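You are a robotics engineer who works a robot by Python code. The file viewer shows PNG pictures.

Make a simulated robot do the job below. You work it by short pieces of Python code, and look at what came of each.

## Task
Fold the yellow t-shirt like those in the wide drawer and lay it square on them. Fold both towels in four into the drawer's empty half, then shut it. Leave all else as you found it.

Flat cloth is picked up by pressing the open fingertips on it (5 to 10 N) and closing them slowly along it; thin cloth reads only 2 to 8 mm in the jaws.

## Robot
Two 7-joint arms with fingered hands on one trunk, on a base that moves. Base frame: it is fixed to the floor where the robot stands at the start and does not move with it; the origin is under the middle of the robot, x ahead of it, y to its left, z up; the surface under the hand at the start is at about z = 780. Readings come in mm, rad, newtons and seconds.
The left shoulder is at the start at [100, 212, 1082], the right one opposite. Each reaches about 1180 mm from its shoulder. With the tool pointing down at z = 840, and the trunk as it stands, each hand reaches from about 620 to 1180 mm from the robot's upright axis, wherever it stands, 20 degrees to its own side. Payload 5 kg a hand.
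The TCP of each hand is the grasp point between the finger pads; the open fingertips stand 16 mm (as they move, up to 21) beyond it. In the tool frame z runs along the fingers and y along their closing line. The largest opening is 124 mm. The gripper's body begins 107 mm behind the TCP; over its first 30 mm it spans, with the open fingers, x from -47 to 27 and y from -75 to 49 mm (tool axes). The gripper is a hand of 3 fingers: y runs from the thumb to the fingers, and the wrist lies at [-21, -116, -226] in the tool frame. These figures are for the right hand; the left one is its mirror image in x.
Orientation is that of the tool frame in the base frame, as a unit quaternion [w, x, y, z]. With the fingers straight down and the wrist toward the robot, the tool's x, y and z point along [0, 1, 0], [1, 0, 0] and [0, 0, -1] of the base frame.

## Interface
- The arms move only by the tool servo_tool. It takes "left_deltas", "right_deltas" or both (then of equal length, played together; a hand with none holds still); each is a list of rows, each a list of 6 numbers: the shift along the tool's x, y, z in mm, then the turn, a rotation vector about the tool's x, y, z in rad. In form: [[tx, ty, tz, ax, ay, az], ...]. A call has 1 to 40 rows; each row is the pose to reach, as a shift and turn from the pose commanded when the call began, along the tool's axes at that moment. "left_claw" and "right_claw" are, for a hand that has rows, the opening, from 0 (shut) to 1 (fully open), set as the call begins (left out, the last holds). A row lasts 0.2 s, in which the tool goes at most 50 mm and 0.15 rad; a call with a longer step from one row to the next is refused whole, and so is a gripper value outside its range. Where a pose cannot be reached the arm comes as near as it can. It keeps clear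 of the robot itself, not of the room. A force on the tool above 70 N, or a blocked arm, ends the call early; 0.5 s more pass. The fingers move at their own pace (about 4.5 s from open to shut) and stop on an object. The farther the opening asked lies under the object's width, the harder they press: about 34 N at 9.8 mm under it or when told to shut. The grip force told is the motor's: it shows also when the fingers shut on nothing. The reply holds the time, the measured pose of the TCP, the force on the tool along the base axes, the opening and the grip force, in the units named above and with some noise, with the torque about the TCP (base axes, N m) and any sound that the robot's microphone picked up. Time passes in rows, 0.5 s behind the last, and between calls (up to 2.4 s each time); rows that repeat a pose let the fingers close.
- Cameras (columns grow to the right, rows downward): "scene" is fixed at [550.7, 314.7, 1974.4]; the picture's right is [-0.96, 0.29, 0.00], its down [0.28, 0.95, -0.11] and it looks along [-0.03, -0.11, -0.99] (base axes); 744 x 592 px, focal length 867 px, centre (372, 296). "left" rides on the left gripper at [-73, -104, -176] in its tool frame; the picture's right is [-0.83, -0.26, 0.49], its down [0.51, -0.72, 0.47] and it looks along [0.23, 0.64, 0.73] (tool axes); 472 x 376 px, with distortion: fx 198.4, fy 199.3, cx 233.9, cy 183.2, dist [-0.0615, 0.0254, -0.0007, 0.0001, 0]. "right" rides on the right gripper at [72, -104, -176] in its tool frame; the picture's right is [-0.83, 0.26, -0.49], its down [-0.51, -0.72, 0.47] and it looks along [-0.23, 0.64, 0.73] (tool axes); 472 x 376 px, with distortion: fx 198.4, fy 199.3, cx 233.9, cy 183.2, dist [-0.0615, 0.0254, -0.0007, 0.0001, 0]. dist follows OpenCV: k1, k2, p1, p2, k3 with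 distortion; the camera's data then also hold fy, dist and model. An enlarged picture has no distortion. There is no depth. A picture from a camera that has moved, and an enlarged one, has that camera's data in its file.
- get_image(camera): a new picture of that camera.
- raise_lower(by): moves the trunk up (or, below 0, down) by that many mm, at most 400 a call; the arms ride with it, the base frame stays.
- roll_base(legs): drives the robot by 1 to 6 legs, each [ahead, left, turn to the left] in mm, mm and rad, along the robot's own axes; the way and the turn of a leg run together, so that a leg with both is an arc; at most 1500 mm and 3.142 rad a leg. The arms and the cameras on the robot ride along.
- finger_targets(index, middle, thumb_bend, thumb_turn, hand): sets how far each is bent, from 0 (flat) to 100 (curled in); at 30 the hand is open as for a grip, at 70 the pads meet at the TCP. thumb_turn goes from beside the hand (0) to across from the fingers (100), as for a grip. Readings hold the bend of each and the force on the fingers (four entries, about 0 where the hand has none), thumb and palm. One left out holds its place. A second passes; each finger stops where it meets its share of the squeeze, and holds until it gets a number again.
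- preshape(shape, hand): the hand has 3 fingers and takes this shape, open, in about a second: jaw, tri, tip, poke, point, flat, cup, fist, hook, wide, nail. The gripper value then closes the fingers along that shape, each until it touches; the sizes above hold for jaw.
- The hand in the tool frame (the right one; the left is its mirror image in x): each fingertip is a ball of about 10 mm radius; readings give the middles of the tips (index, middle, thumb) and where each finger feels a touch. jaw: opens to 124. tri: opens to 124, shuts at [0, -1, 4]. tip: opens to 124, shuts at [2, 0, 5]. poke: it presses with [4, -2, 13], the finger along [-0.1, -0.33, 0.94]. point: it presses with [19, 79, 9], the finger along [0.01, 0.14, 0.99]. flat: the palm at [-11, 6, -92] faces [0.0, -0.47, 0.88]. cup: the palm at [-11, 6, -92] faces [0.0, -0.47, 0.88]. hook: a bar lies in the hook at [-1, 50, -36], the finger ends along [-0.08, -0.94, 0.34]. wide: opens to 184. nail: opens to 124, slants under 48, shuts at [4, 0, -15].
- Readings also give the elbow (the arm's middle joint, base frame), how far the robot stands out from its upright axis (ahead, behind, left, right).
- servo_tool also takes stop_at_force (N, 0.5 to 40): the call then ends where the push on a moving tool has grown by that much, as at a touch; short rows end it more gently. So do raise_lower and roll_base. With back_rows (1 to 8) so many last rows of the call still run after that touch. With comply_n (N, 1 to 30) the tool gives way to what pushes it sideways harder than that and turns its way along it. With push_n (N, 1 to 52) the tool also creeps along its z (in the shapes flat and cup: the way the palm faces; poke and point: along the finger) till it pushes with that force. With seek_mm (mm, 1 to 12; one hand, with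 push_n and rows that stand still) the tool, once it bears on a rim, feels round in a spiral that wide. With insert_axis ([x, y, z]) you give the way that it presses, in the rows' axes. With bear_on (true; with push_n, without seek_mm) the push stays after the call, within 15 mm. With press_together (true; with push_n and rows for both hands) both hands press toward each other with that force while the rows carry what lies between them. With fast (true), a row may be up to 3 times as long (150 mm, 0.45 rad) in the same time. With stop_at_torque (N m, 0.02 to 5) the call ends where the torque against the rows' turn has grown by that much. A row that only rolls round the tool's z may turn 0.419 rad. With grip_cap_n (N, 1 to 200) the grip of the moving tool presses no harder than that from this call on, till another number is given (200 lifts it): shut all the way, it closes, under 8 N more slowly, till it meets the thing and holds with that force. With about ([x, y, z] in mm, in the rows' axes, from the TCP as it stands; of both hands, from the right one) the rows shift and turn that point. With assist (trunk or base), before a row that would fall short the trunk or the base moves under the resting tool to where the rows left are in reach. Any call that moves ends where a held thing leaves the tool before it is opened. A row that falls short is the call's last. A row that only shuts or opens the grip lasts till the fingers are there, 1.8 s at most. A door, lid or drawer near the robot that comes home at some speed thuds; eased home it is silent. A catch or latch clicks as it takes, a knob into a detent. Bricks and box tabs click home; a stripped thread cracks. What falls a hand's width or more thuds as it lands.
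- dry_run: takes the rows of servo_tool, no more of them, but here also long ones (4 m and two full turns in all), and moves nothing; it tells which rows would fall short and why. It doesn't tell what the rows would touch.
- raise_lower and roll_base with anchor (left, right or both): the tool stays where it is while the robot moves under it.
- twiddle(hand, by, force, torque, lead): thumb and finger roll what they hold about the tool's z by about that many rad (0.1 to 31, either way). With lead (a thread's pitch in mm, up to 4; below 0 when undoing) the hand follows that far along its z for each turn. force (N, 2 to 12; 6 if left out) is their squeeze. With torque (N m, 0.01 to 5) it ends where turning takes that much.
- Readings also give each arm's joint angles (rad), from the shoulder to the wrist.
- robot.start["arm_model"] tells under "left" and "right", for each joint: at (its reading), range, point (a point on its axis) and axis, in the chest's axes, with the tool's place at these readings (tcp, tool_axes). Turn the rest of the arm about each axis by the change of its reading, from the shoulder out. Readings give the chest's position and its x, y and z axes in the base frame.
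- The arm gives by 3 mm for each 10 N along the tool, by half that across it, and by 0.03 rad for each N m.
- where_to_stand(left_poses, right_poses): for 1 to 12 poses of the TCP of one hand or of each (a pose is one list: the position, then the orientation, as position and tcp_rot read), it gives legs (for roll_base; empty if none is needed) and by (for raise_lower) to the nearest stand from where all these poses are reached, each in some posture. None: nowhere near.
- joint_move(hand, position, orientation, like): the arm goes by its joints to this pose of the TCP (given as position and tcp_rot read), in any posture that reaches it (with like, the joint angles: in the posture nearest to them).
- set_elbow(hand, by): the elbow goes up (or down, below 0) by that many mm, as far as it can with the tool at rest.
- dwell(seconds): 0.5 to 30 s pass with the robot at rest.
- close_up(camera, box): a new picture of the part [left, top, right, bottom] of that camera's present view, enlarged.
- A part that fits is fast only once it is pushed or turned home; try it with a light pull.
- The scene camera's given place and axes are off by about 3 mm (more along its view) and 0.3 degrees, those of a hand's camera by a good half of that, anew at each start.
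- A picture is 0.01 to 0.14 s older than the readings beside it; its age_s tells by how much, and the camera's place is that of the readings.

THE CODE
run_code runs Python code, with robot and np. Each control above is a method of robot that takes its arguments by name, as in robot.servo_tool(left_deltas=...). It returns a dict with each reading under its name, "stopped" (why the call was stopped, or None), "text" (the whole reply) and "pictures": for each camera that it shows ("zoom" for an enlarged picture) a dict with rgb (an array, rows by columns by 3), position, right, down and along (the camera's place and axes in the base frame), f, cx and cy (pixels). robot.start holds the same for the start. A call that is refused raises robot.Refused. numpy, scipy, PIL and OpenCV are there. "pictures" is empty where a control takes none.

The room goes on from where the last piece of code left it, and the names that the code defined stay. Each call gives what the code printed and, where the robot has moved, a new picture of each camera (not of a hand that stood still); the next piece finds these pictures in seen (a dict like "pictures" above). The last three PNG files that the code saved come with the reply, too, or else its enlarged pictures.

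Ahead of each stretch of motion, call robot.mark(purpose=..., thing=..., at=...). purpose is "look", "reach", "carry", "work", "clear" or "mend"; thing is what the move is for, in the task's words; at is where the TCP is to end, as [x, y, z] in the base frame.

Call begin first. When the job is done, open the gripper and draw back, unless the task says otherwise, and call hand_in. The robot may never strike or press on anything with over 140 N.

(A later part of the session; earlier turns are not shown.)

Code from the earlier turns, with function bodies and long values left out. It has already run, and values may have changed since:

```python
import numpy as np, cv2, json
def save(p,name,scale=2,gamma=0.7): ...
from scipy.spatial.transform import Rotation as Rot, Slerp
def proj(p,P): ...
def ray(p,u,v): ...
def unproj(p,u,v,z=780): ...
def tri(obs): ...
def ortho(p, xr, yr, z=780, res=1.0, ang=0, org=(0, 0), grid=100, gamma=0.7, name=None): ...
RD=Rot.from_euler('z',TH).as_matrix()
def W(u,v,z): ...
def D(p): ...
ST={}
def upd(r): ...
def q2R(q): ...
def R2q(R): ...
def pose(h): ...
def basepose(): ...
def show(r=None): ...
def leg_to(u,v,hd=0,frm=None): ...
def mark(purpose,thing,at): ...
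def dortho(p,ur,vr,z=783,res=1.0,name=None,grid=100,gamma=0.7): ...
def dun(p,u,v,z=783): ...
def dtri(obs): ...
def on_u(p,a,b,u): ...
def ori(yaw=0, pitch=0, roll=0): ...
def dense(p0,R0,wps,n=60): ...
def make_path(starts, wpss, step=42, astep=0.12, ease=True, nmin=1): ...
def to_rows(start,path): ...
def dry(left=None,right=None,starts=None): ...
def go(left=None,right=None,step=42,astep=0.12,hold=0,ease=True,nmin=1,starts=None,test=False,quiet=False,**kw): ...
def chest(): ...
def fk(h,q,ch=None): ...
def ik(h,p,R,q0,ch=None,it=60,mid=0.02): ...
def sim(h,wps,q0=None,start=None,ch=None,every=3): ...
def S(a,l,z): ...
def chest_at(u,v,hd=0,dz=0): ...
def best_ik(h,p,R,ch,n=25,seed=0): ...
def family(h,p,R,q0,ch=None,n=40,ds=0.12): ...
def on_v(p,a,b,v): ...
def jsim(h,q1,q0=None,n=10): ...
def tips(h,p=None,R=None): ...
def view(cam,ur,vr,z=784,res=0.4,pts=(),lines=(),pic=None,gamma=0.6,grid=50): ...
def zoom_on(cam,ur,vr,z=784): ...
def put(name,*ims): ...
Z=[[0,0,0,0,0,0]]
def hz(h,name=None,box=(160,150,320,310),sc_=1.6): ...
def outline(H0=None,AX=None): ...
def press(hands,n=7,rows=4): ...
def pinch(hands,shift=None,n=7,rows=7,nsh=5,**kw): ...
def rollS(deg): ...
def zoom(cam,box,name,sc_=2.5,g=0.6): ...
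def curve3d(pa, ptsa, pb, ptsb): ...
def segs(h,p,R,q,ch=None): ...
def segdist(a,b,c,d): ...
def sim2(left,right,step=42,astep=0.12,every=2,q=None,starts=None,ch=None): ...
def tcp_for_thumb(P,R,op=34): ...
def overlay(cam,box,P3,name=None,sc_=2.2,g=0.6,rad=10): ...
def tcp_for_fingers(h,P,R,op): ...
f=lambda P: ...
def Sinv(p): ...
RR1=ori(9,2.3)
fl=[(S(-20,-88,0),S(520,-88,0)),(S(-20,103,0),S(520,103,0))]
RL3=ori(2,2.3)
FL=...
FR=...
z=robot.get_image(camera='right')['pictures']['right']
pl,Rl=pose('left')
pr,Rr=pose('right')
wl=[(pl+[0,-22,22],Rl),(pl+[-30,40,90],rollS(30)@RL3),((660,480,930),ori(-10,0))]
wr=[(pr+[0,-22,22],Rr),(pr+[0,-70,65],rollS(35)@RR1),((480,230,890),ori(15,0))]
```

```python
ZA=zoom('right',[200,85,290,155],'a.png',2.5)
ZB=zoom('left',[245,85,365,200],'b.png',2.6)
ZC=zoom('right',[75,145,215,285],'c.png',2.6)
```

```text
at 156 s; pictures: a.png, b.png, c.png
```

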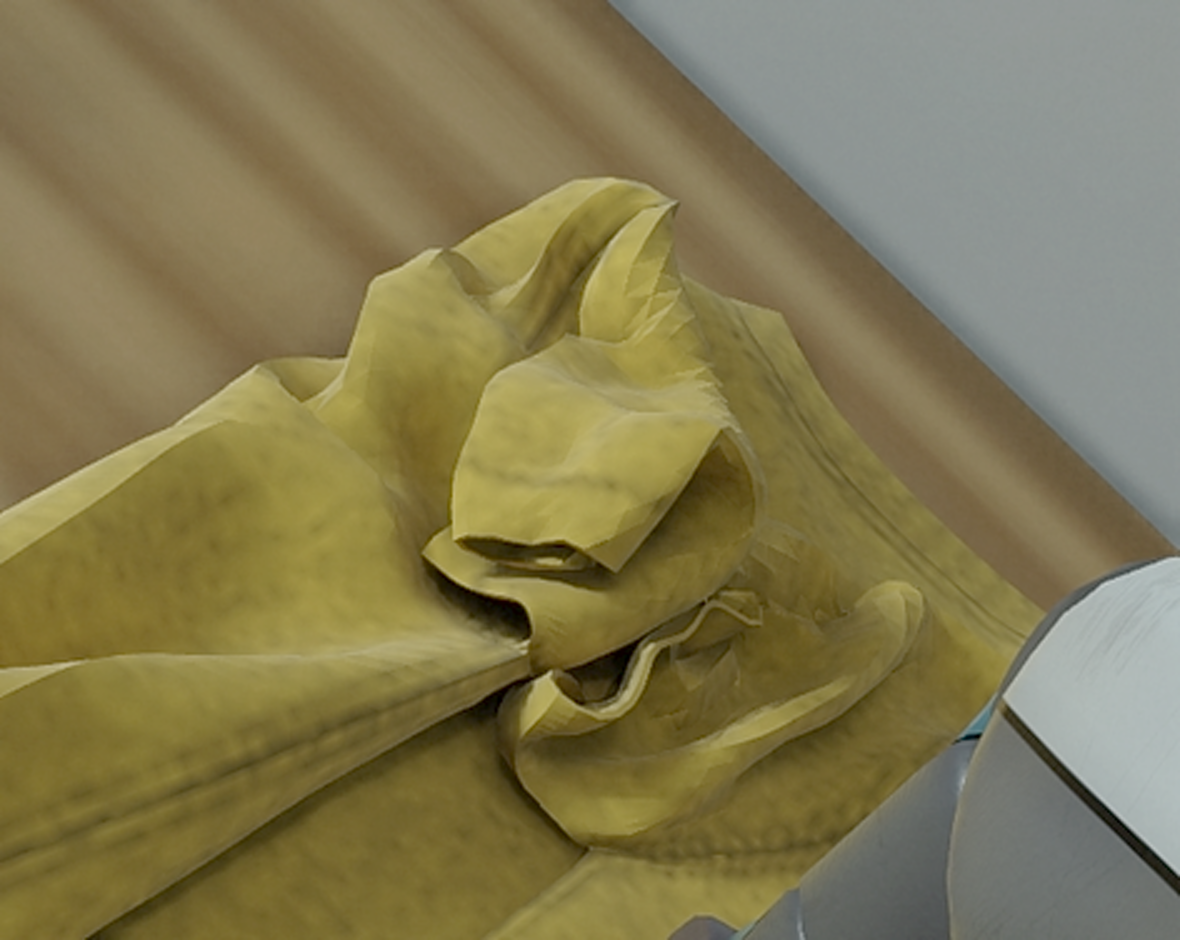

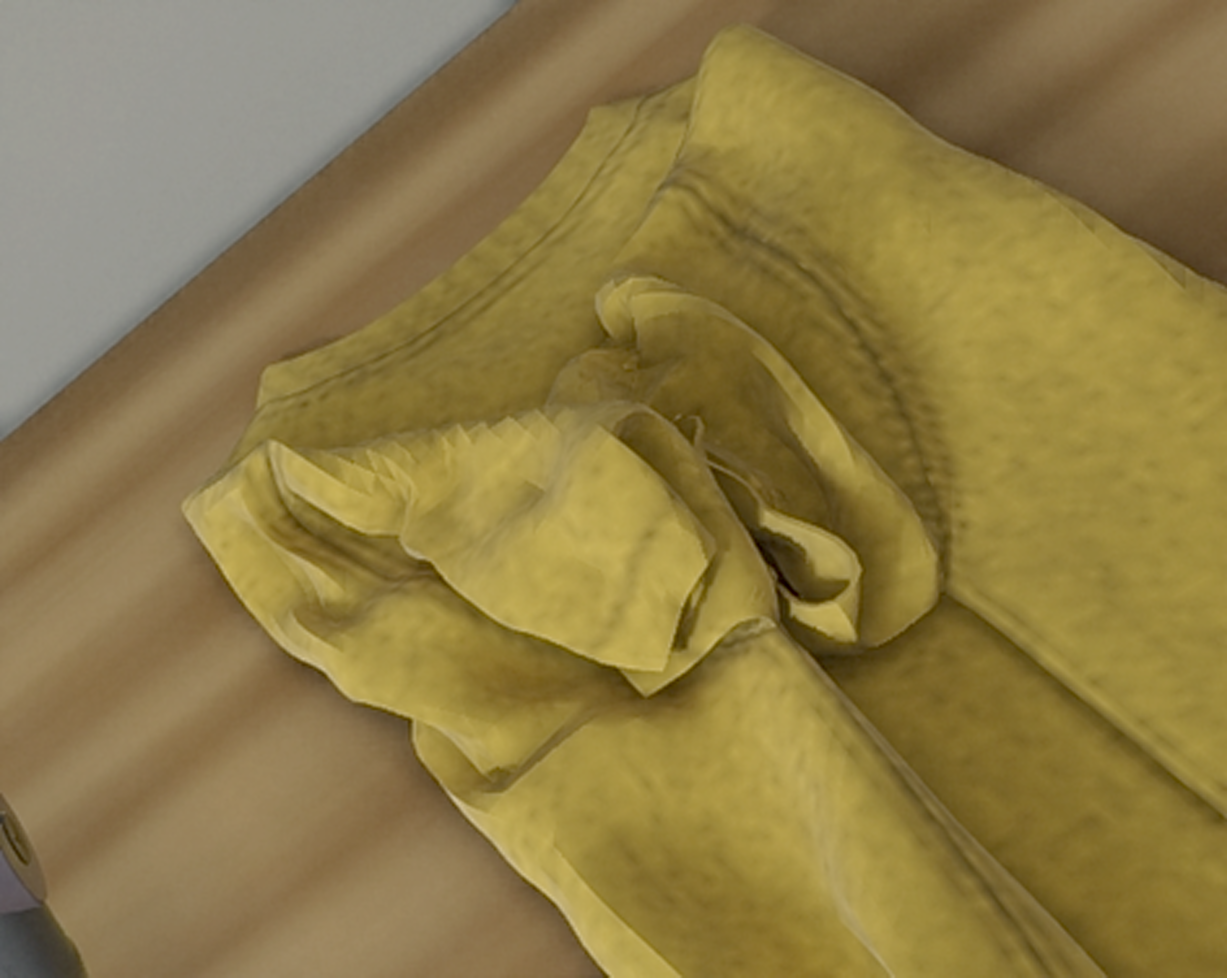

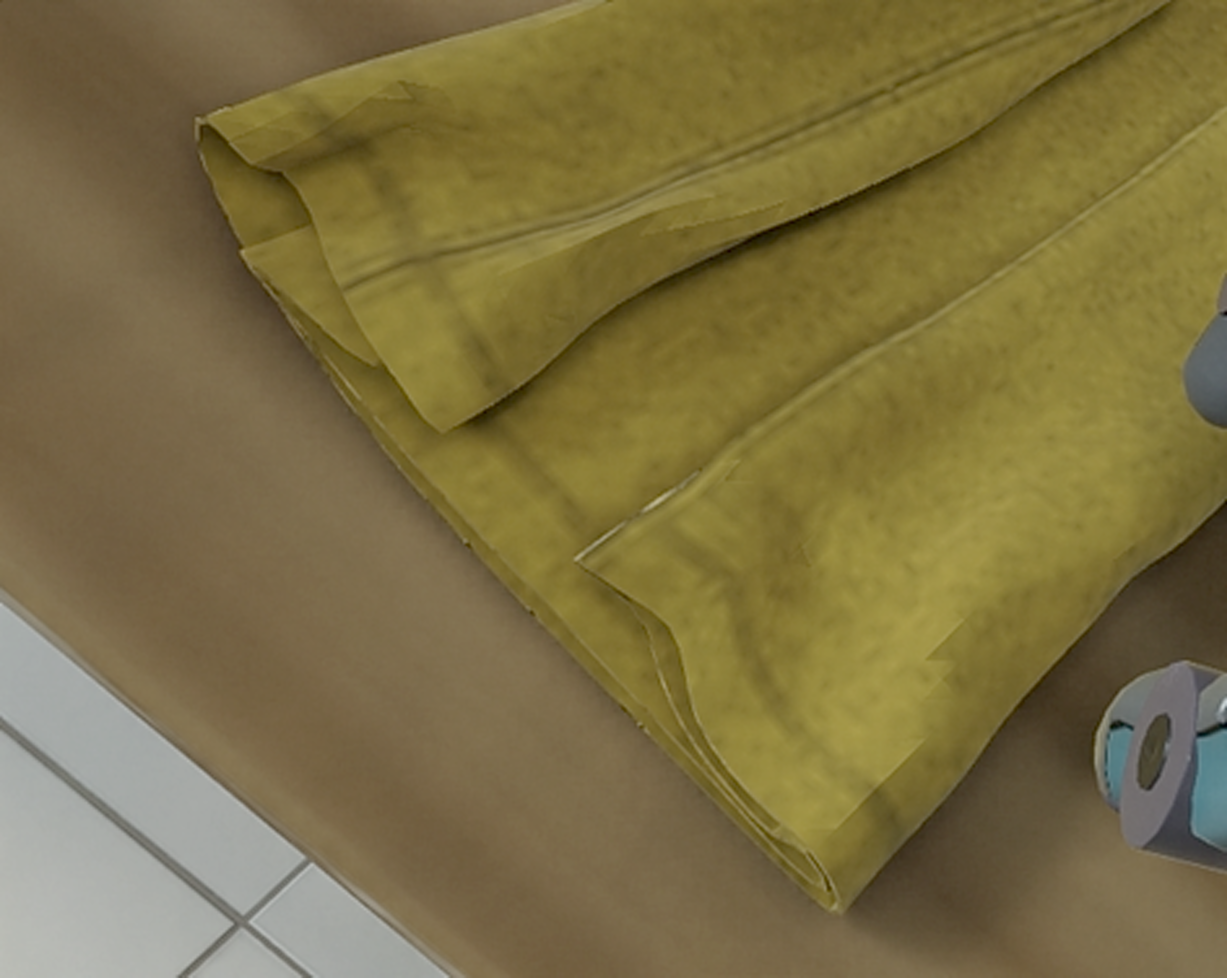

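```python
for n,a,b in[('cuff1',(455,540),(665,670)),('cuff2',(615,570),(712,555)),('cuffbend',(725,428),(620,425)),('shpeak',(675,203),(272,442)),('collarL',(780,315),(265,368)),('roll',(900,585),(630,280)),('armpitR',(588,850),(945,592)),('armpitL',(527,642),(772,622)),('under',(425,555),(645,696))]:
    print(n,dtri([(ZA,a[0]/2.5,a[1]/2.5),(ZB,b[0]/2.6,b[1]/2.6)]))
```

```text
cuff1 (array([744.3, 335.9, 798.8]), [array([ 0.8, -0.1]), array([-0.1,  0.5])])
cuff2 (array([754.6, 312.7, 808.6]), [array([-2.8,  0.1]), array([ 0.4, -2.4])])
cuffbend (array([775.7, 313.4, 833.1]), [array([ 2.2, -0.4]), array([-0.2,  1.7])])
shpeak (array([863.6, 358.7, 811.4]), [array([ 0.5, -0.2]), array([-0. ,  0.3])])
collarL (array([931.2, 335.5, 774.5]), [array([-0.1, -0.1]), array([ 0. , -0.2])])
roll (array([835.7, 271.4, 801.5]), [array([ 4.3, -0.9]), array([-0.4,  3.4])])
armpitR (array([728.3, 281.6, 781.4]), [array([ 1.5, -0.2]), array([-0.2,  1.1])])
armpitL (array([737.9, 314.1, 798.1]), [array([ 1.1, -0.1]), array([-0.1,  0.8])])
under (array([749.2, 339.7, 788.4]), [array([ 0.2, -0.1]), array([-0. ,  0.1])])
at 156 s; pictures: none, as the robot has not moved
```

```python
def Ry(deg): return Rot.from_euler('y',-deg,degrees=True).as_matrix()   # pitch about the v axis (+ = fingers swing ahead)
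def wpose(p,R): return [float(a) for a in W(*p)]+R2q(RD@R)
RGl=ori(-18,55); RGr=ori(18,55)
Lp=[((345,385,775),RGl),((368,385,795),RGl),((560,385,960),Ry(-40)@RGl),((775,380,830),Ry(-80)@RGl)]
Rp=[((345,262,775),RGr),((368,262,795),RGr),((560,262,960),Ry(-40)@RGr),((775,257,830),Ry(-80)@RGr)]
r=robot.where_to_stand(left_poses=[wpose(*a) for a in Lp],right_poses=[wpose(*a) for a in Rp]); print(r['text'])
def chest_guess(u,v,dz,hd=0):
    bow=np.radians(36.3*(1-dz/292.)); x=84*(1-dz/292.)
    C=Rot.from_euler('z',hd).as_matrix()@Rot.from_euler('y',bow).as_matrix(); return np.array([u+x*np.cos(hd),v+x*np.sin(hd),1095+dz]),C
for bu,dz in[(-150,120),(-150,200),(-130,200),(-200,100)]:
    ch=chest_guess(bu,335,dz); print(bu,dz)
    for h,Ps in(('left',Lp),('right',Rp)):
        for p,R in (Ps[0],Ps[2],Ps[3]):
            o=best_ik(h,np.array(p,float),R,ch,6)
            print('  ',h,p,[(round(m,2),q.round(1).tolist(),pts[3].round(0).tolist()) for m,q,pts in o[:1]])
```

```text
legs: [[150.0, 0.0, 0.0]]
by: 200.0
-150 120
   left (345, 385, 775) [(np.float64(0.26), [-0.2, 0.0, -0.2, 2.3, 1.0, -0.2, -1.0], [-323.0, 562.0, 793.0])]
   left (560, 385, 960) [(np.float64(0.38), [1.3, 0.8, -1.0, 2.2, 0.6, -1.2, 1.1], [220.0, 869.0, 1019.0])]
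   left (775, 380, 830) [(np.float64(0.73), [1.6, 0.3, -1.1, 0.9, 1.3, -1.3, 0.4], [363.0, 655.0, 1063.0])]
   right (345, 262, 775) [(np.float64(0.25), [0.6, 1.0, -1.3, 2.3, -1.3, -1.0, 1.8], [-2.0, -250.0, 917.0])]
   right (560, 262, 960) [(np.float64(0.37), [0.9, 0.5, -0.5, 2.2, 0.5, -1.4, 0.6], [171.0, -97.0, 864.0])]
   right (775, 257, 830) [(np.float64(0.75), [1.6, 0.3, -1.1, 0.9, 1.3, -1.3, 0.4], [358.0, -6.0, 1066.0])]
-150 200
   left (345, 385, 775) [(np.float64(0.47), [-0.3, 0.3, -0.4, 2.1, 1.1, 0.2, -1.0], [-285.0, 670.0, 864.0])]
   left (560, 385, 960) [(np.float64(0.48), [1.1, 0.8, -1.1, 2.1, 0.5, -1.1, 1.1], [184.0, 862.0, 1072.0])]
   left (775, 380, 830) [(np.float64(0.56), [1.4, 0.1, -0.9, 0.6, 1.1, -1.2, 0.2], [342.0, 585.0, 1118.0])]
   right (345, 262, 775) [(np.float64(0.47), [0.4, 0.9, -1.2, 2.1, -1.4, -1.0, 1.9], [-41.0, -222.0, 964.0])]
   right (560, 262, 960) [(np.float64(0.47), [1.1, 0.8, -1.1, 2.1, 0.5, -1.0, 1.1], [172.0, -210.0, 1083.0])]
   right (775, 257, 830) [(np.float64(0.58), [1.4, 0.2, -1.1, 0.6, 1.3, -1.2, 0.2], [344.0, 53.0, 1134.0])]
-130 200
   left (345, 385, 775) [(np.float64(0.45), [-0.3, 0.3, -0.4, 2.1, 1.2, 0.2, -1.1], [-270.0, 697.0, 875.0])]
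   left (560, 385, 960) [(np.float64(0.43), [1.1, 0.8, -1.1, 2.1, 0.4, -1.1, 1.1], [196.0, 869.0, 1071.0])]
   left (775, 380, 830) [(np.float64(0.67), [1.4, 0.2, -1.1, 0.7, 1.3, -1.2, 0.4], [356.0, 630.0, 1119.0])]
   right (345, 262, 775) [(np.float64(0.45), [0.3, 0.9, -1.3, 2.1, -1.4, -1.0, 1.9], [-26.0, -226.0, 967.0])]
   right (560, 262, 960) [(np.float64(0.42), [1.1, 0.9, -1.1, 2.1, 0.5, -1.0, 1.1], [183.0, -216.0, 1083.0])]
   right (775, 257, 830) [(np.float64(0.72), [1.4, 0.3, -1.1, 0.7, 1.3, -1.2, 0.3], [352.0, 19.0, 1121.0])]
-200 100
   left (345, 385, 775) [(np.float64(0.27), [-0.1, -0.0, -0.2, 2.3, 0.8, -0.3, -0.8], [-323.0, 534.0, 749.0])]
   left (560, 385, 960) [(np.float64(0.49), [1.4, 0.8, -1.0, 2.1, 0.6, -1.2, 1.0], [197.0, 853.0, 1009.0])]
   left (775, 380, 830) [(np.float64(0.53), [1.7, 0.2, -1.1, 0.5, 1.3, -1.3, 0.3], [340.0, 589.0, 1083.0])]
   right (345, 262, 775) [(np.float64(0.26), [0.8, 1.0, -1.3, 2.3, -1.2, -1.0, 1.8], [-14.0, -249.0, 906.0])]
   right (560, 262, 960) [(np.float64(0.48), [1.1, 0.5, -0.5, 2.1, 0.5, -1.4, 0.6], [160.0, -87.0, 864.0])]
   right (775, 257, 830) [(np.float64(0.56), [1.7, 0.2, -0.9, 0.6, 1.2, -1.3, 0.2], [335.0, 68.0, 1067.0])]
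at 156 s; pictures: scene
```

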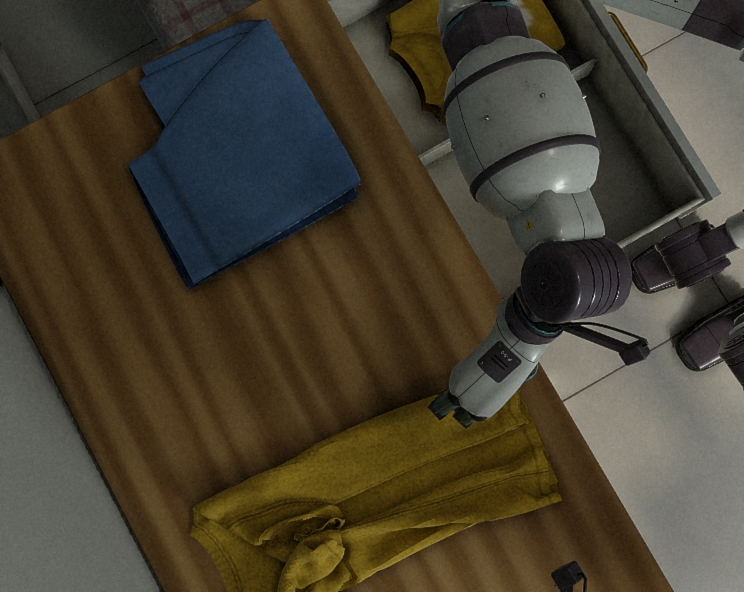

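```python
mark('reach','yellow t-shirt hem',(535,315,797))
r=upd(robot.raise_lower(by=170,anchor='both')); show(r); print(ST['chest axes'],ST['stands out'])
```

```text
stopped: None | sound: []
left p [659.9 480.  929.1] z [ 0.  0. -1.] y [ 0.99 -0.17  0.  ] F [-0.2  0.   0.2] open 45.2 grip 0.0 elb [ 260.  843. 1063.] q [ 1.49  0.7  -1.02  1.77  0.76 -1.33  0.74]
right p [480.5 230.2 888.4] z [-0.  0. -1.] y [ 0.97  0.26 -0.  ] F [0.2 0.3 0.1] open 41.7 grip 0.2 elb [ 216. -231. 1163.] q [ 1.76  0.95 -1.58  2.22  0.72 -1.17  1.17]
base [-1.51999e+02  3.47298e+02 -3.00000e-03] chest [ -98.  348. 1256.] trunk [-442.0, 122.0] t 158.8
[[0.872, 0.2014, -0.4461], [-0.2251, 0.9743, 0.0], [0.4347, 0.1004, 0.895]] [890.0, 260.0, 590.0, 660.0]
at 159 s; pictures: scene
```

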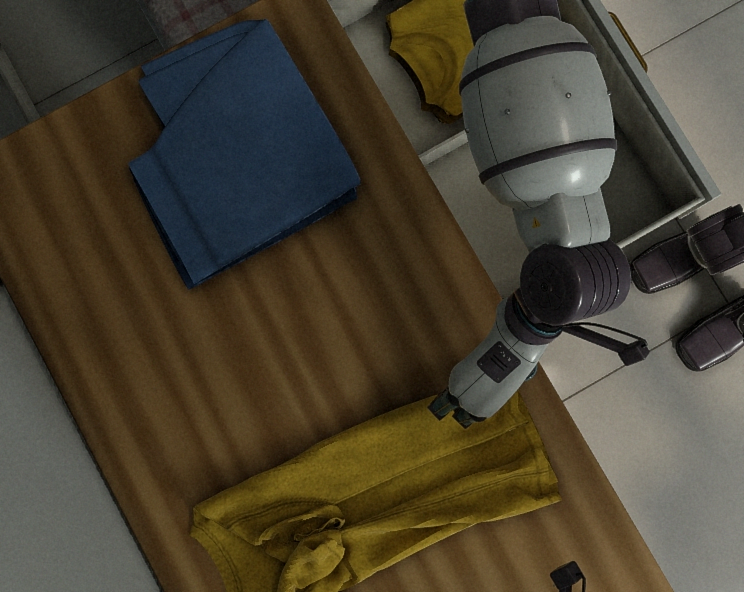

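```python
def arc(u0,u1,z0,z1,hgt,n=6):
    out=[]
    for k in range(1,n+1):
        t=k/n; th=np.pi*t
        out.append((u0+(u1-u0)*(1-np.cos(th))/2, z0+(z1-z0)*t+hgt*np.sin(th),t))
    return out
A=arc(365,755,795,838,150)
RD0=ori(10,2.3)
wr=[((535,318,830),RD0),((535,318,800),RD0),((423,318,800),RD0),((400,300,850),ori(14,15)),((290,272,810),ori(18,48)),((310,270,775),RGr),((365,270,795),RGr)]+[((u,270,z),Ry(-88*t)@RGr) for u,z,t in A]
wl=[((600,520,930),ori(-12,0)),((560,520,925),ori(-12,3)),((480,500,910),ori(-14,10)),((400,450,870),ori(-16,25)),((290,395,810),ori(-18,48)),((310,390,775),RGl),((365,390,795),RGl)]+[((u,390,z),Ry(-88*t)@RGl) for u,z,t in A]
sim2(wl,wr,every=2)
r=dry(left=wl,right=wr); print(r['text'])
```

```text
0 gap 150  l err0 j6:0.69 elb[ 255  850 1065] r err0 j4:0.33 elb[ 232 -215 1152]
2 gap 121  l err0 j4:0.63 elb[ 223  886 1071] r err0 j4:0.47 elb[ 277 -153 1111]
4 gap 103  l err0 j4:0.38 elb[ 168  929 1069] r err0 j4:0.50 elb[ 269 -143 1074]
6 gap 96  l err0 j4:0.25 elb[ 140  943 1063] r err0 j4:0.31 elb[ 243 -160 1053]
8 gap 53  l err0 j4:0.08 elb[  95  949 1029] r err0 j4:0.16 elb[ 215 -185 1049]
10 gap 52  l err0 j4:0.01 elb[ 41 938 979] r err0 j4:0.05 elb[ 164 -217 1034]
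12 gap 45  l err0 j4:0.02 elb[-22 926 944] r err0 j4:0.01 elb[  85 -243 1005]
14 gap 37  l err0 j4:0.13 elb[-70 911 921] r err0 j4:0.12 elb[  26 -251  986]
16 gap 35  l err0 j4:0.30 elb[-61 888 898] r err0 j4:0.29 elb[  30 -237  967]
18 gap 35  l err0 j4:0.14 elb[-20 893 908] r err0 j4:0.13 elb[  49 -251  995]
20 gap 35  l err0 j4:0.05 elb[ 66 891 933] r err0 j4:0.04 elb[  99 -254 1034]
22 gap 35  l err0 j4:0.18 elb[154 871 968] r err0 j4:0.17 elb[ 161 -239 1071]
24 gap 35  l err0 j4:0.44 elb[ 221  840 1001] r err0 j4:0.43 elb[ 218 -207 1096]
26 gap 35  l err0 j6:0.70 elb[ 276  795 1030] r err0 j4:0.77 elb[ 273 -157 1108]
28 gap 35  l err0 j6:0.66 elb[ 323  731 1054] r err0 j6:0.80 elb[ 323  -84 1110]
30 gap 35  l err0 j6:0.60 elb[ 357  655 1074] r err0 j6:0.69 elb[ 358    2 1106]
31 gap 35  l err0 j6:0.59 elb[ 363  634 1080] r err0 j6:0.66 elb[ 364   26 1105]
every row is in reach
left fingertips at the last pose, as now bent (base frame): [[674.0, 540.0, 821.0], [670.0, 561.0, 814.0], [617.0, 546.0, 854.0]]
right fingertips at the last pose, as now bent (base frame): [[694.0, 453.0, 823.0], [700.0, 430.0, 815.0], [647.0, 421.0, 854.0]]
at 159 s; pictures: scene
```

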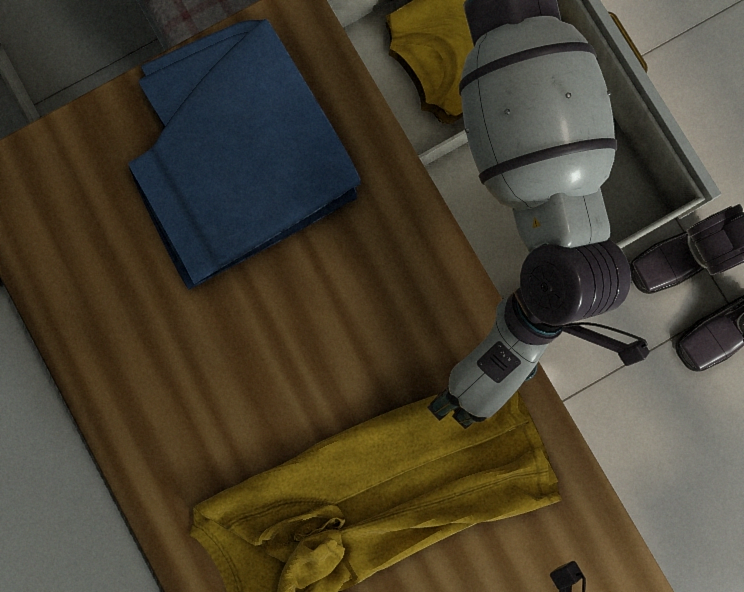

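```python
RD0=ori(5,2.3)
r=go(right=[((530,310,850),RD0),((535,318,803),RD0)],step=25,quiet=True)
press(['right'],n=4,rows=4); print(pose('right')[0],ST['right_force'])
mark('work','yellow t-shirt, draw the hem over the edge',(423,322,797))
def drag(h,d,n=4,step=14,**kw):
    p,R=pose(h); N=int(np.ceil(np.linalg.norm(d)/step))+1
    w=np.ones(N); w[0]=.5; w[-1]=.5; t=np.cumsum(w)/w.sum()
    rows=[[float(a) for a in np.r_[R.T@(np.array(d,float)*x),0,0,0]] for x in t]
    return upd(robot.servo_tool(push_n=n,**{h+'_deltas':rows},**kw))
r=drag('right',(-112,4,0)); show(r)
put('a.png',view('scene',(280,880),(130,540),res=0.6,z=788),view('left',(280,880),(130,540),res=0.6,z=788))
```

```text
[535.18097106 318.05242998 797.9       ] [0.1, 0.5, 0.1]
stopped: None | sound: []
left p [659.6 479.8 930.4] z [ 0.  0. -1.] y [ 0.99 -0.17  0.  ] F [-0.2  0.1  0.2] open 45.2 grip 0.0 elb [ 260.  843. 1063.] q [ 1.49  0.7  -1.02  1.77  0.76 -1.33  0.74]
right p [423.1 321.7 795.6] z [ 0.04 -0.   -1.  ] y [1.   0.09 0.04] F [0.9 0.3 4.8] open 38.4 grip 2.2 elb [ 258. -149. 1061.] q [ 1.53  0.71 -1.62  2.23  0.35 -1.46  1.52]
base [-1.51999e+02  3.47298e+02 -3.00000e-03] chest [ -99.  348. 1256.] trunk [-442.0, 122.0] t 164.8
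at 166 s; pictures: scene, right, a.png
```

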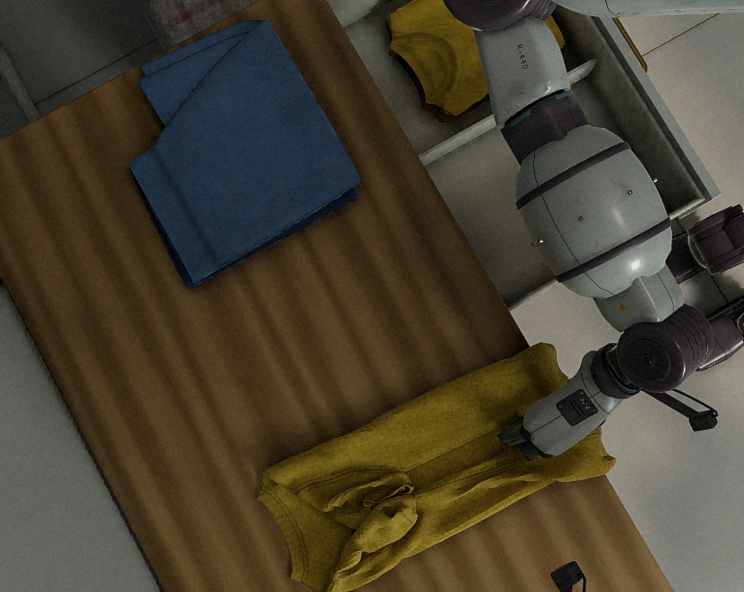

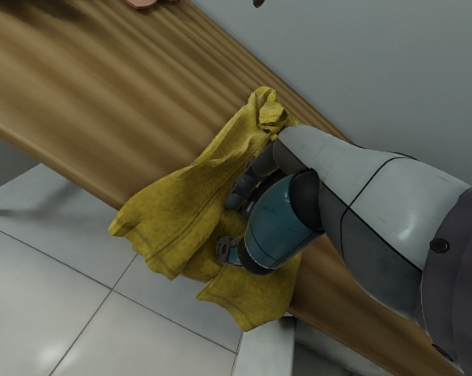

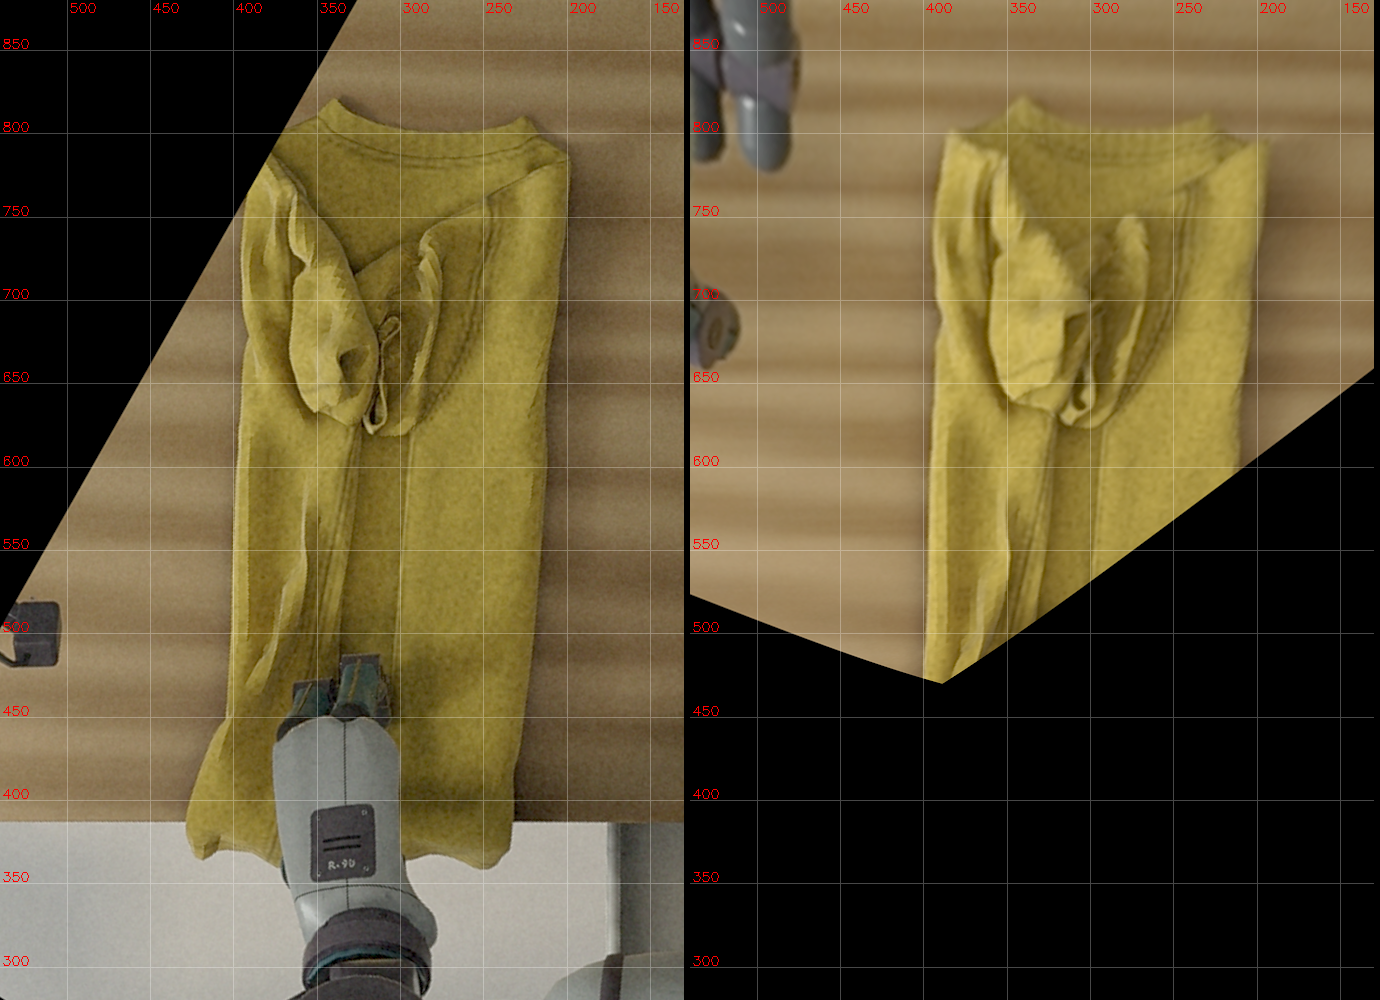

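```python
mark('reach','yellow t-shirt hem',(365,270,795))
RGl=ori(-18,62); RGr=ori(18,62)
wr=[((423,320,825),ori(6,6)),((400,295,830),ori(12,22)),((345,275,805),ori(18,48)),((305,270,772),RGr)]
wl=[((600,480,905),ori(-12,5)),((470,460,860),ori(-14,22)),((360,415,815),ori(-18,48)),((305,392,772),RGl)]
sim2(wl,wr,every=2); go(left=wl,right=wr,test=True)
```

```text
0 gap 155  l err0 j4:0.67 elb[ 244  857 1057] r err0 j4:0.26 elb[ 255 -151 1060]
2 gap 93  l err0 j4:0.42 elb[ 181  901 1035] r err0 j4:0.20 elb[ 236 -168 1054]
4 gap 84  l err0 j4:0.22 elb[ 116  925 1007] r err0 j4:0.12 elb[ 192 -199 1039]
6 gap 77  l err0 j4:0.13 elb[ 44 931 971] r err0 j4:0.10 elb[ 133 -226 1017]
8 gap 59  l err0 j4:0.16 elb[-30 918 932] r err0 j4:0.16 elb[  73 -242  996]
10 gap 41  l err0 j4:0.31 elb[-97 888 898] r err0 j4:0.31 elb[  27 -235  963]
11 gap 37  l err0 j4:0.36 elb[-104  881  892] r err0 j4:0.35 elb[  16 -231  954]
12 rows: every row is in reach
left fingertips at the last pose, as now bent (base frame): [[227.0, 441.0, 798.0], [229.0, 464.0, 798.0], [196.0, 451.0, 740.0]]
right fingertips at the last pose, as now bent (base frame): [[248.0, 348.0, 792.0], [258.0, 327.0, 791.0], [229.0, 327.0, 745.0]]
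at 166 s; pictures: scene
```

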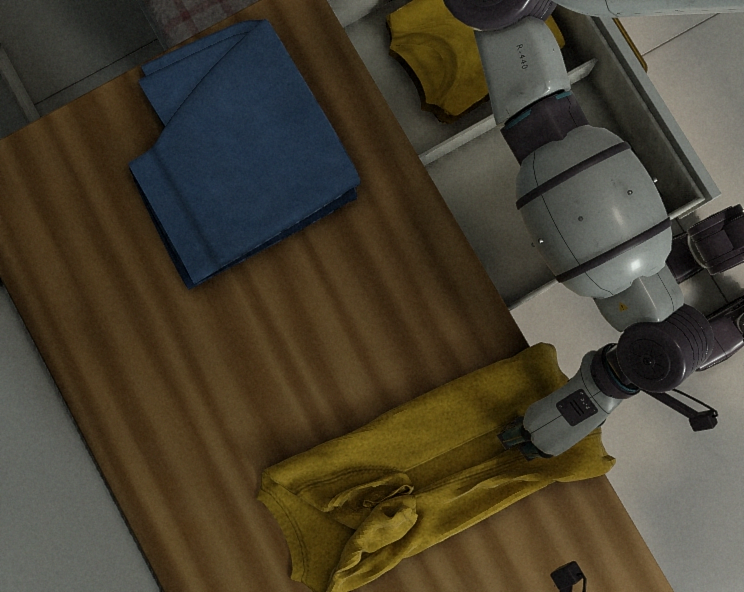

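```python
mark('reach','yellow t-shirt hem',(365,390,795))
wl=[((600,490,905),ori(-12,5)),((470,480,860),ori(-14,22)),((355,440,812),ori(-18,48)),((305,405,768),RGl)]
sim2(wl,None,every=3)
r=go(left=wl,left_claw=90/124)
ZA=zoom('left',[170,90,472,330],'a.png',3)
```

```text
0 gap 165  l err0 j4:0.67 elb[ 242  860 1058] r err0 j4:0.29 elb[ 254 -149 1056]
3 gap 62  l err0 j4:0.31 elb[ 140  925 1029] r err0 j4:0.29 elb[ 246 -149 1041]
6 gap 44  l err0 j4:0.12 elb[ 28 949 989] r err0 j4:0.29 elb[ 238 -148 1029]
9 gap 48  l err0 j4:0.22 elb[-84 919 929] r err0 j4:0.29 elb[ 231 -147 1018]
11 gap 66  l err0 j4:0.36 elb[-114  886  897] r err0 j4:0.29 elb[ 227 -147 1012]
stopped: None | sound: []
left p [304.1 405.2 768. ] z [ 0.84 -0.28 -0.47] y [ 0.44 -0.14  0.88] F [-0.1  0.1 -0.1] open 89.4 grip 0.0 elb [-94. 894. 904.] q [ 0.38  0.84 -1.11  2.14 -1.68 -0.96  1.98]
right p [423.4 322.  795.9] z [ 0.04 -0.   -1.  ] y [1.   0.09 0.04] F [0.9 0.2 4.6] open 34.8 grip 0.6 elb [ 258. -148. 1061.] q [ 1.53  0.71 -1.62  2.23  0.35 -1.45  1.52]
base [-1.51999e+02  3.47298e+02 -3.00000e-03] chest [ -99.  348. 1257.] trunk [-442.0, 122.0] t 169.0
["left joints allow a turn about the tool's z of: [4.014, -2.618]"]
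at 169 s; pictures: scene, left, a.png
```

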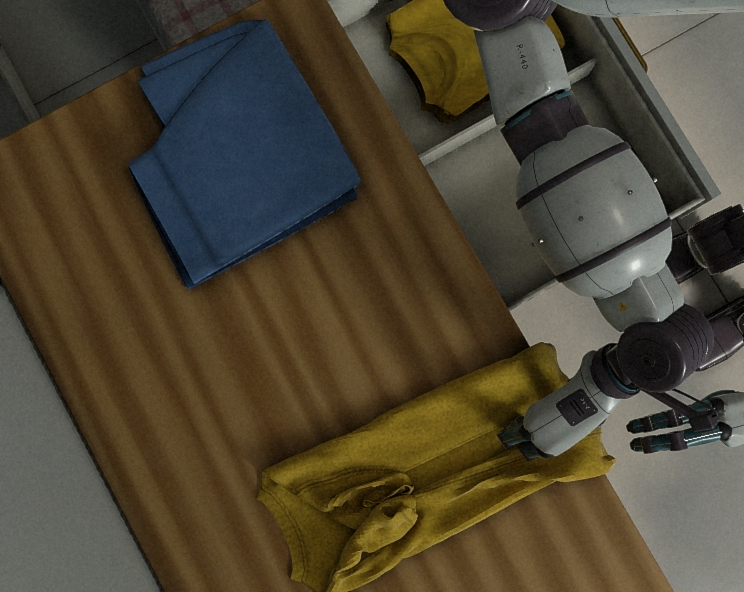

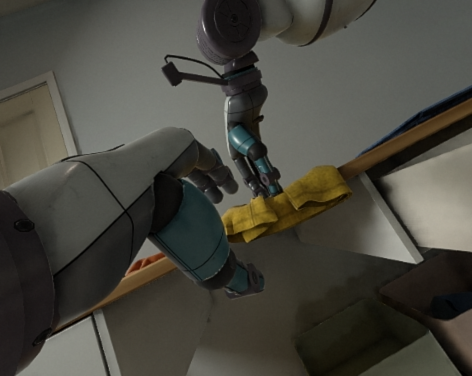

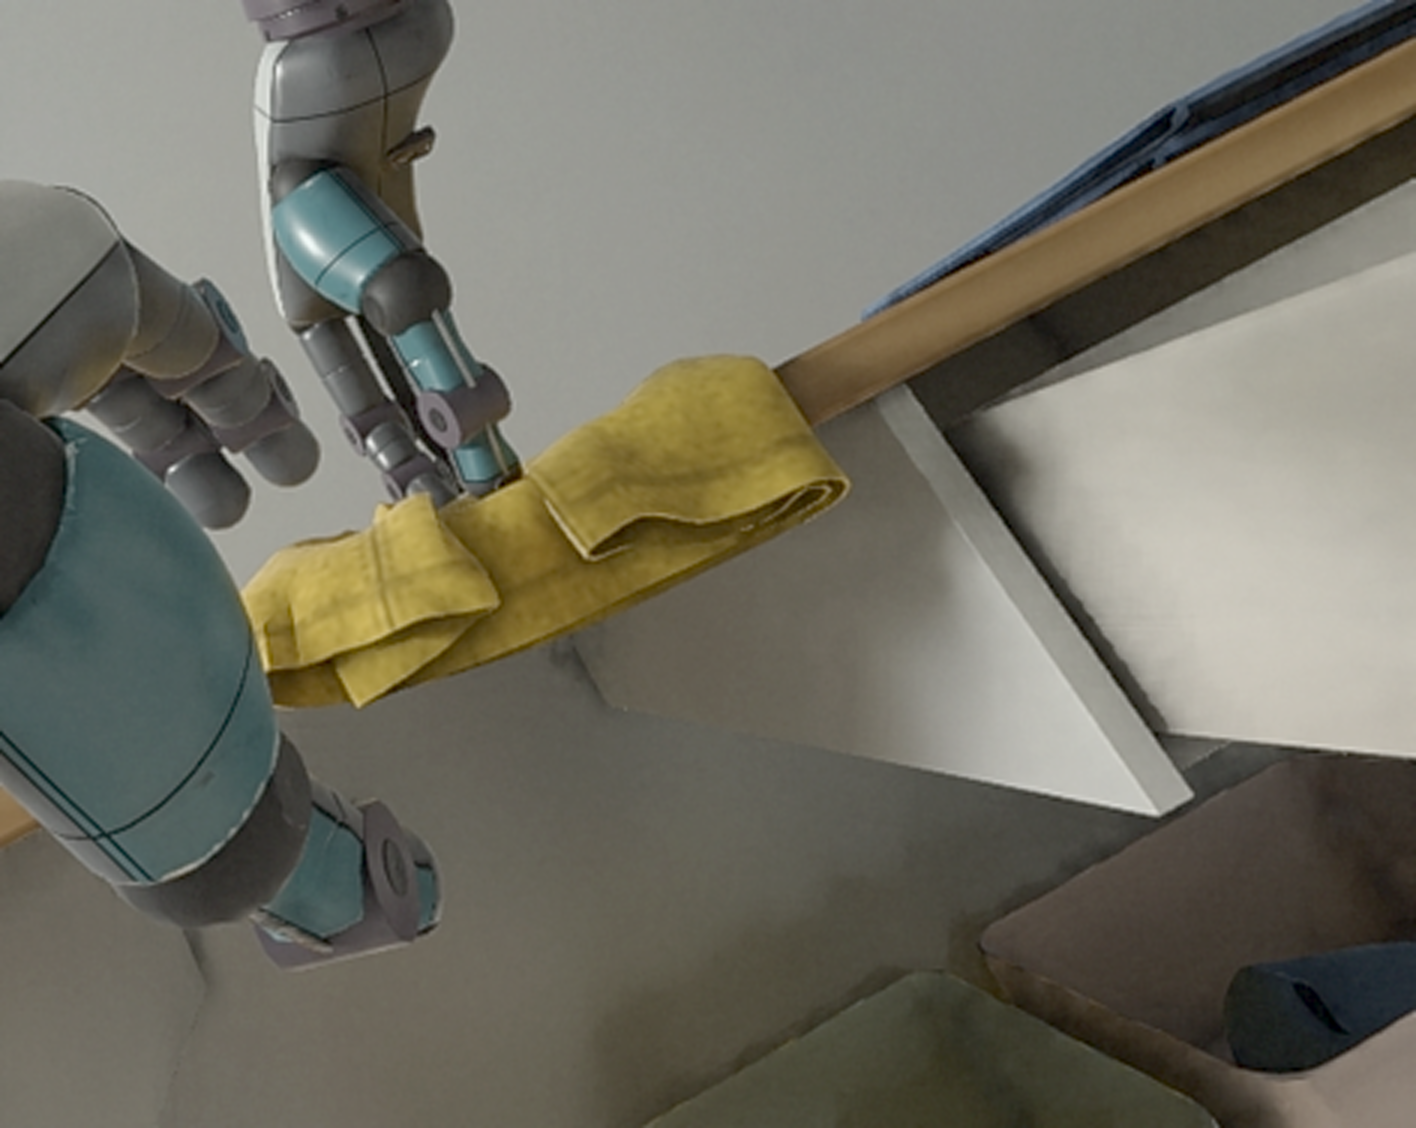

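```python
ZR=zoom('right',[95,200,315,350],'a.png',3)
for n,a in[('edgeTop',(870,322)),('edgeBot',(890,385)),('edgeTop2',(1200,160)),('edgeBot2',(1220,215))]: print(n,on_u(ZA,a[0]/3,a[1]/3,385))
for n,a in[('Rcorner',(848,483)),('body1',(700,568)),('body2',(520,648)),('body3',(300,706)),('Lflap',(358,706))]: print(n,on_u(ZA,a[0]/3,a[1]/3,370))
```

```text
edgeTop [385. 184. 772.]
edgeBot [385. 191. 750.]
edgeTop2 [385.  48. 768.]
edgeBot2 [385.  56. 748.]
Rcorner [370. 232. 730.]
body1 [370. 287. 729.]
body2 [370. 348. 734.]
body3 [370. 415. 749.]
Lflap [370. 399. 741.]
at 169 s; pictures: a.png
```

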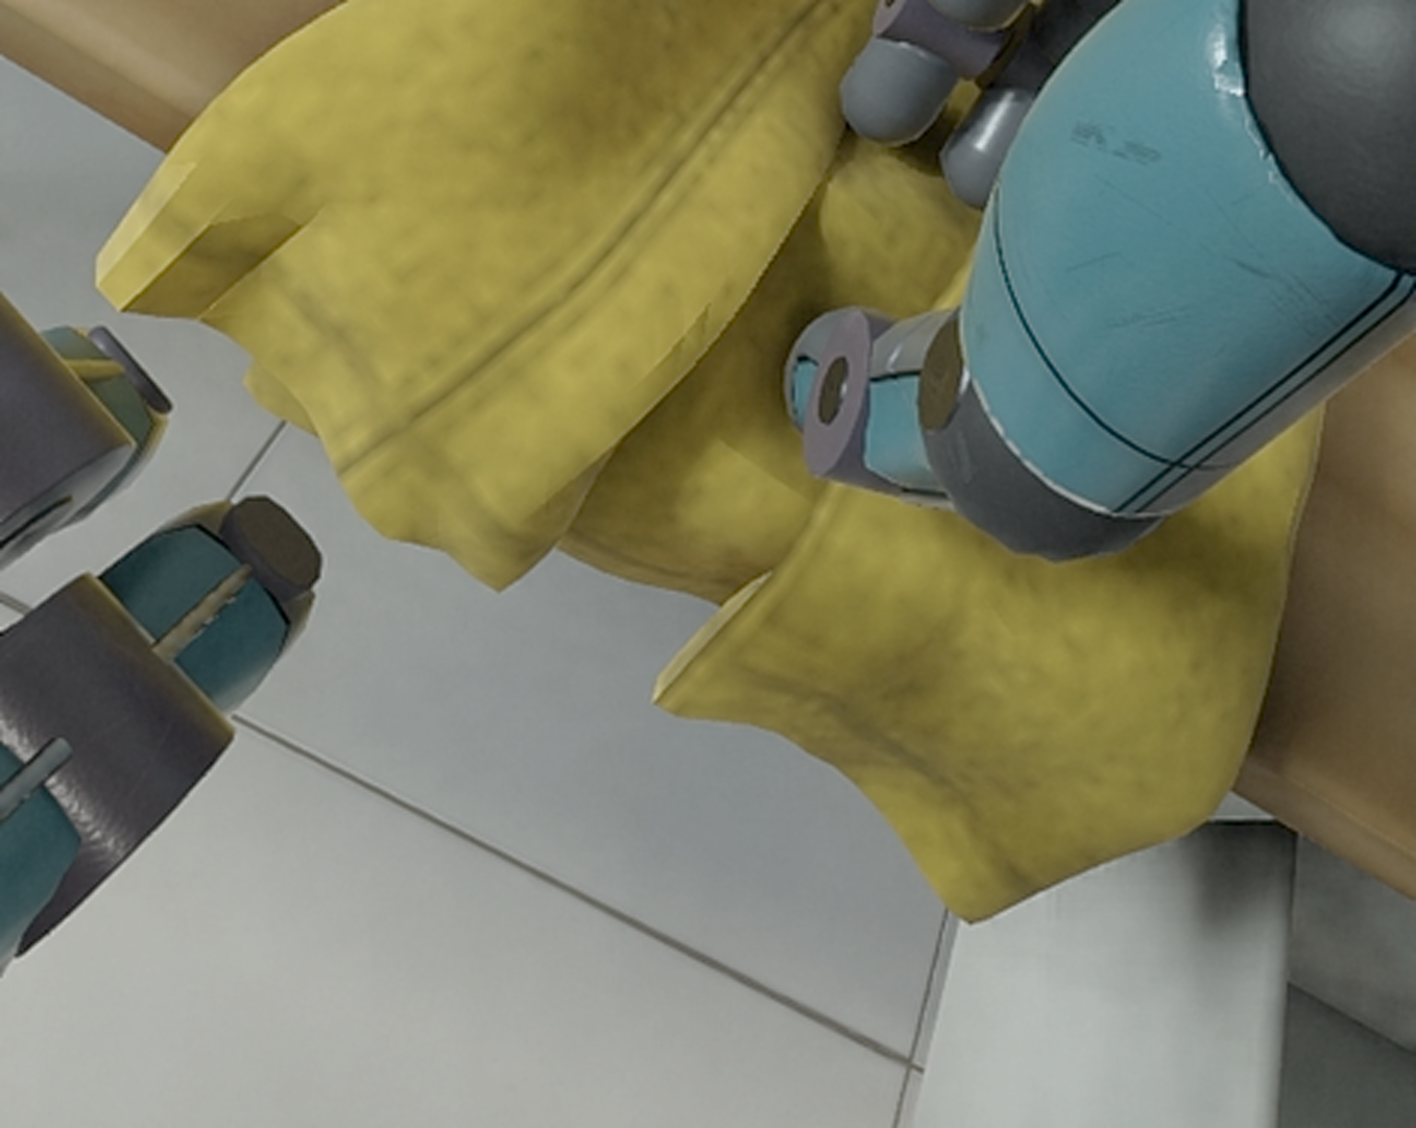

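```python
show()
for c in ['scene','left','right']:
    p=robot.get_image(camera=c)['pictures'][c]
    globals()['P_'+c]=p
    save(p,c+'_now.png',1.6 if c=='scene' else 2.4,0.6)
```

```text
left p [304.1 405.2 768. ] z [ 0.84 -0.28 -0.47] y [ 0.44 -0.14  0.88] F [-0.1  0.1 -0.1] open 89.4 grip 0.0 elb [-94. 894. 904.] q [ 0.38  0.84 -1.11  2.14 -1.68 -0.96  1.98]
right p [423.4 322.  795.9] z [ 0.04 -0.   -1.  ] y [1.   0.09 0.04] F [0.9 0.2 4.6] open 34.8 grip 0.6 elb [ 258. -148. 1061.] q [ 1.53  0.71 -1.62  2.23  0.35 -1.45  1.52]
base [-1.51999e+02  3.47298e+02 -3.00000e-03] chest [ -99.  348. 1257.] trunk [-442.0, 122.0] t 169.0
at 169 s; pictures: scene_now.png, left_now.png, right_now.png
```

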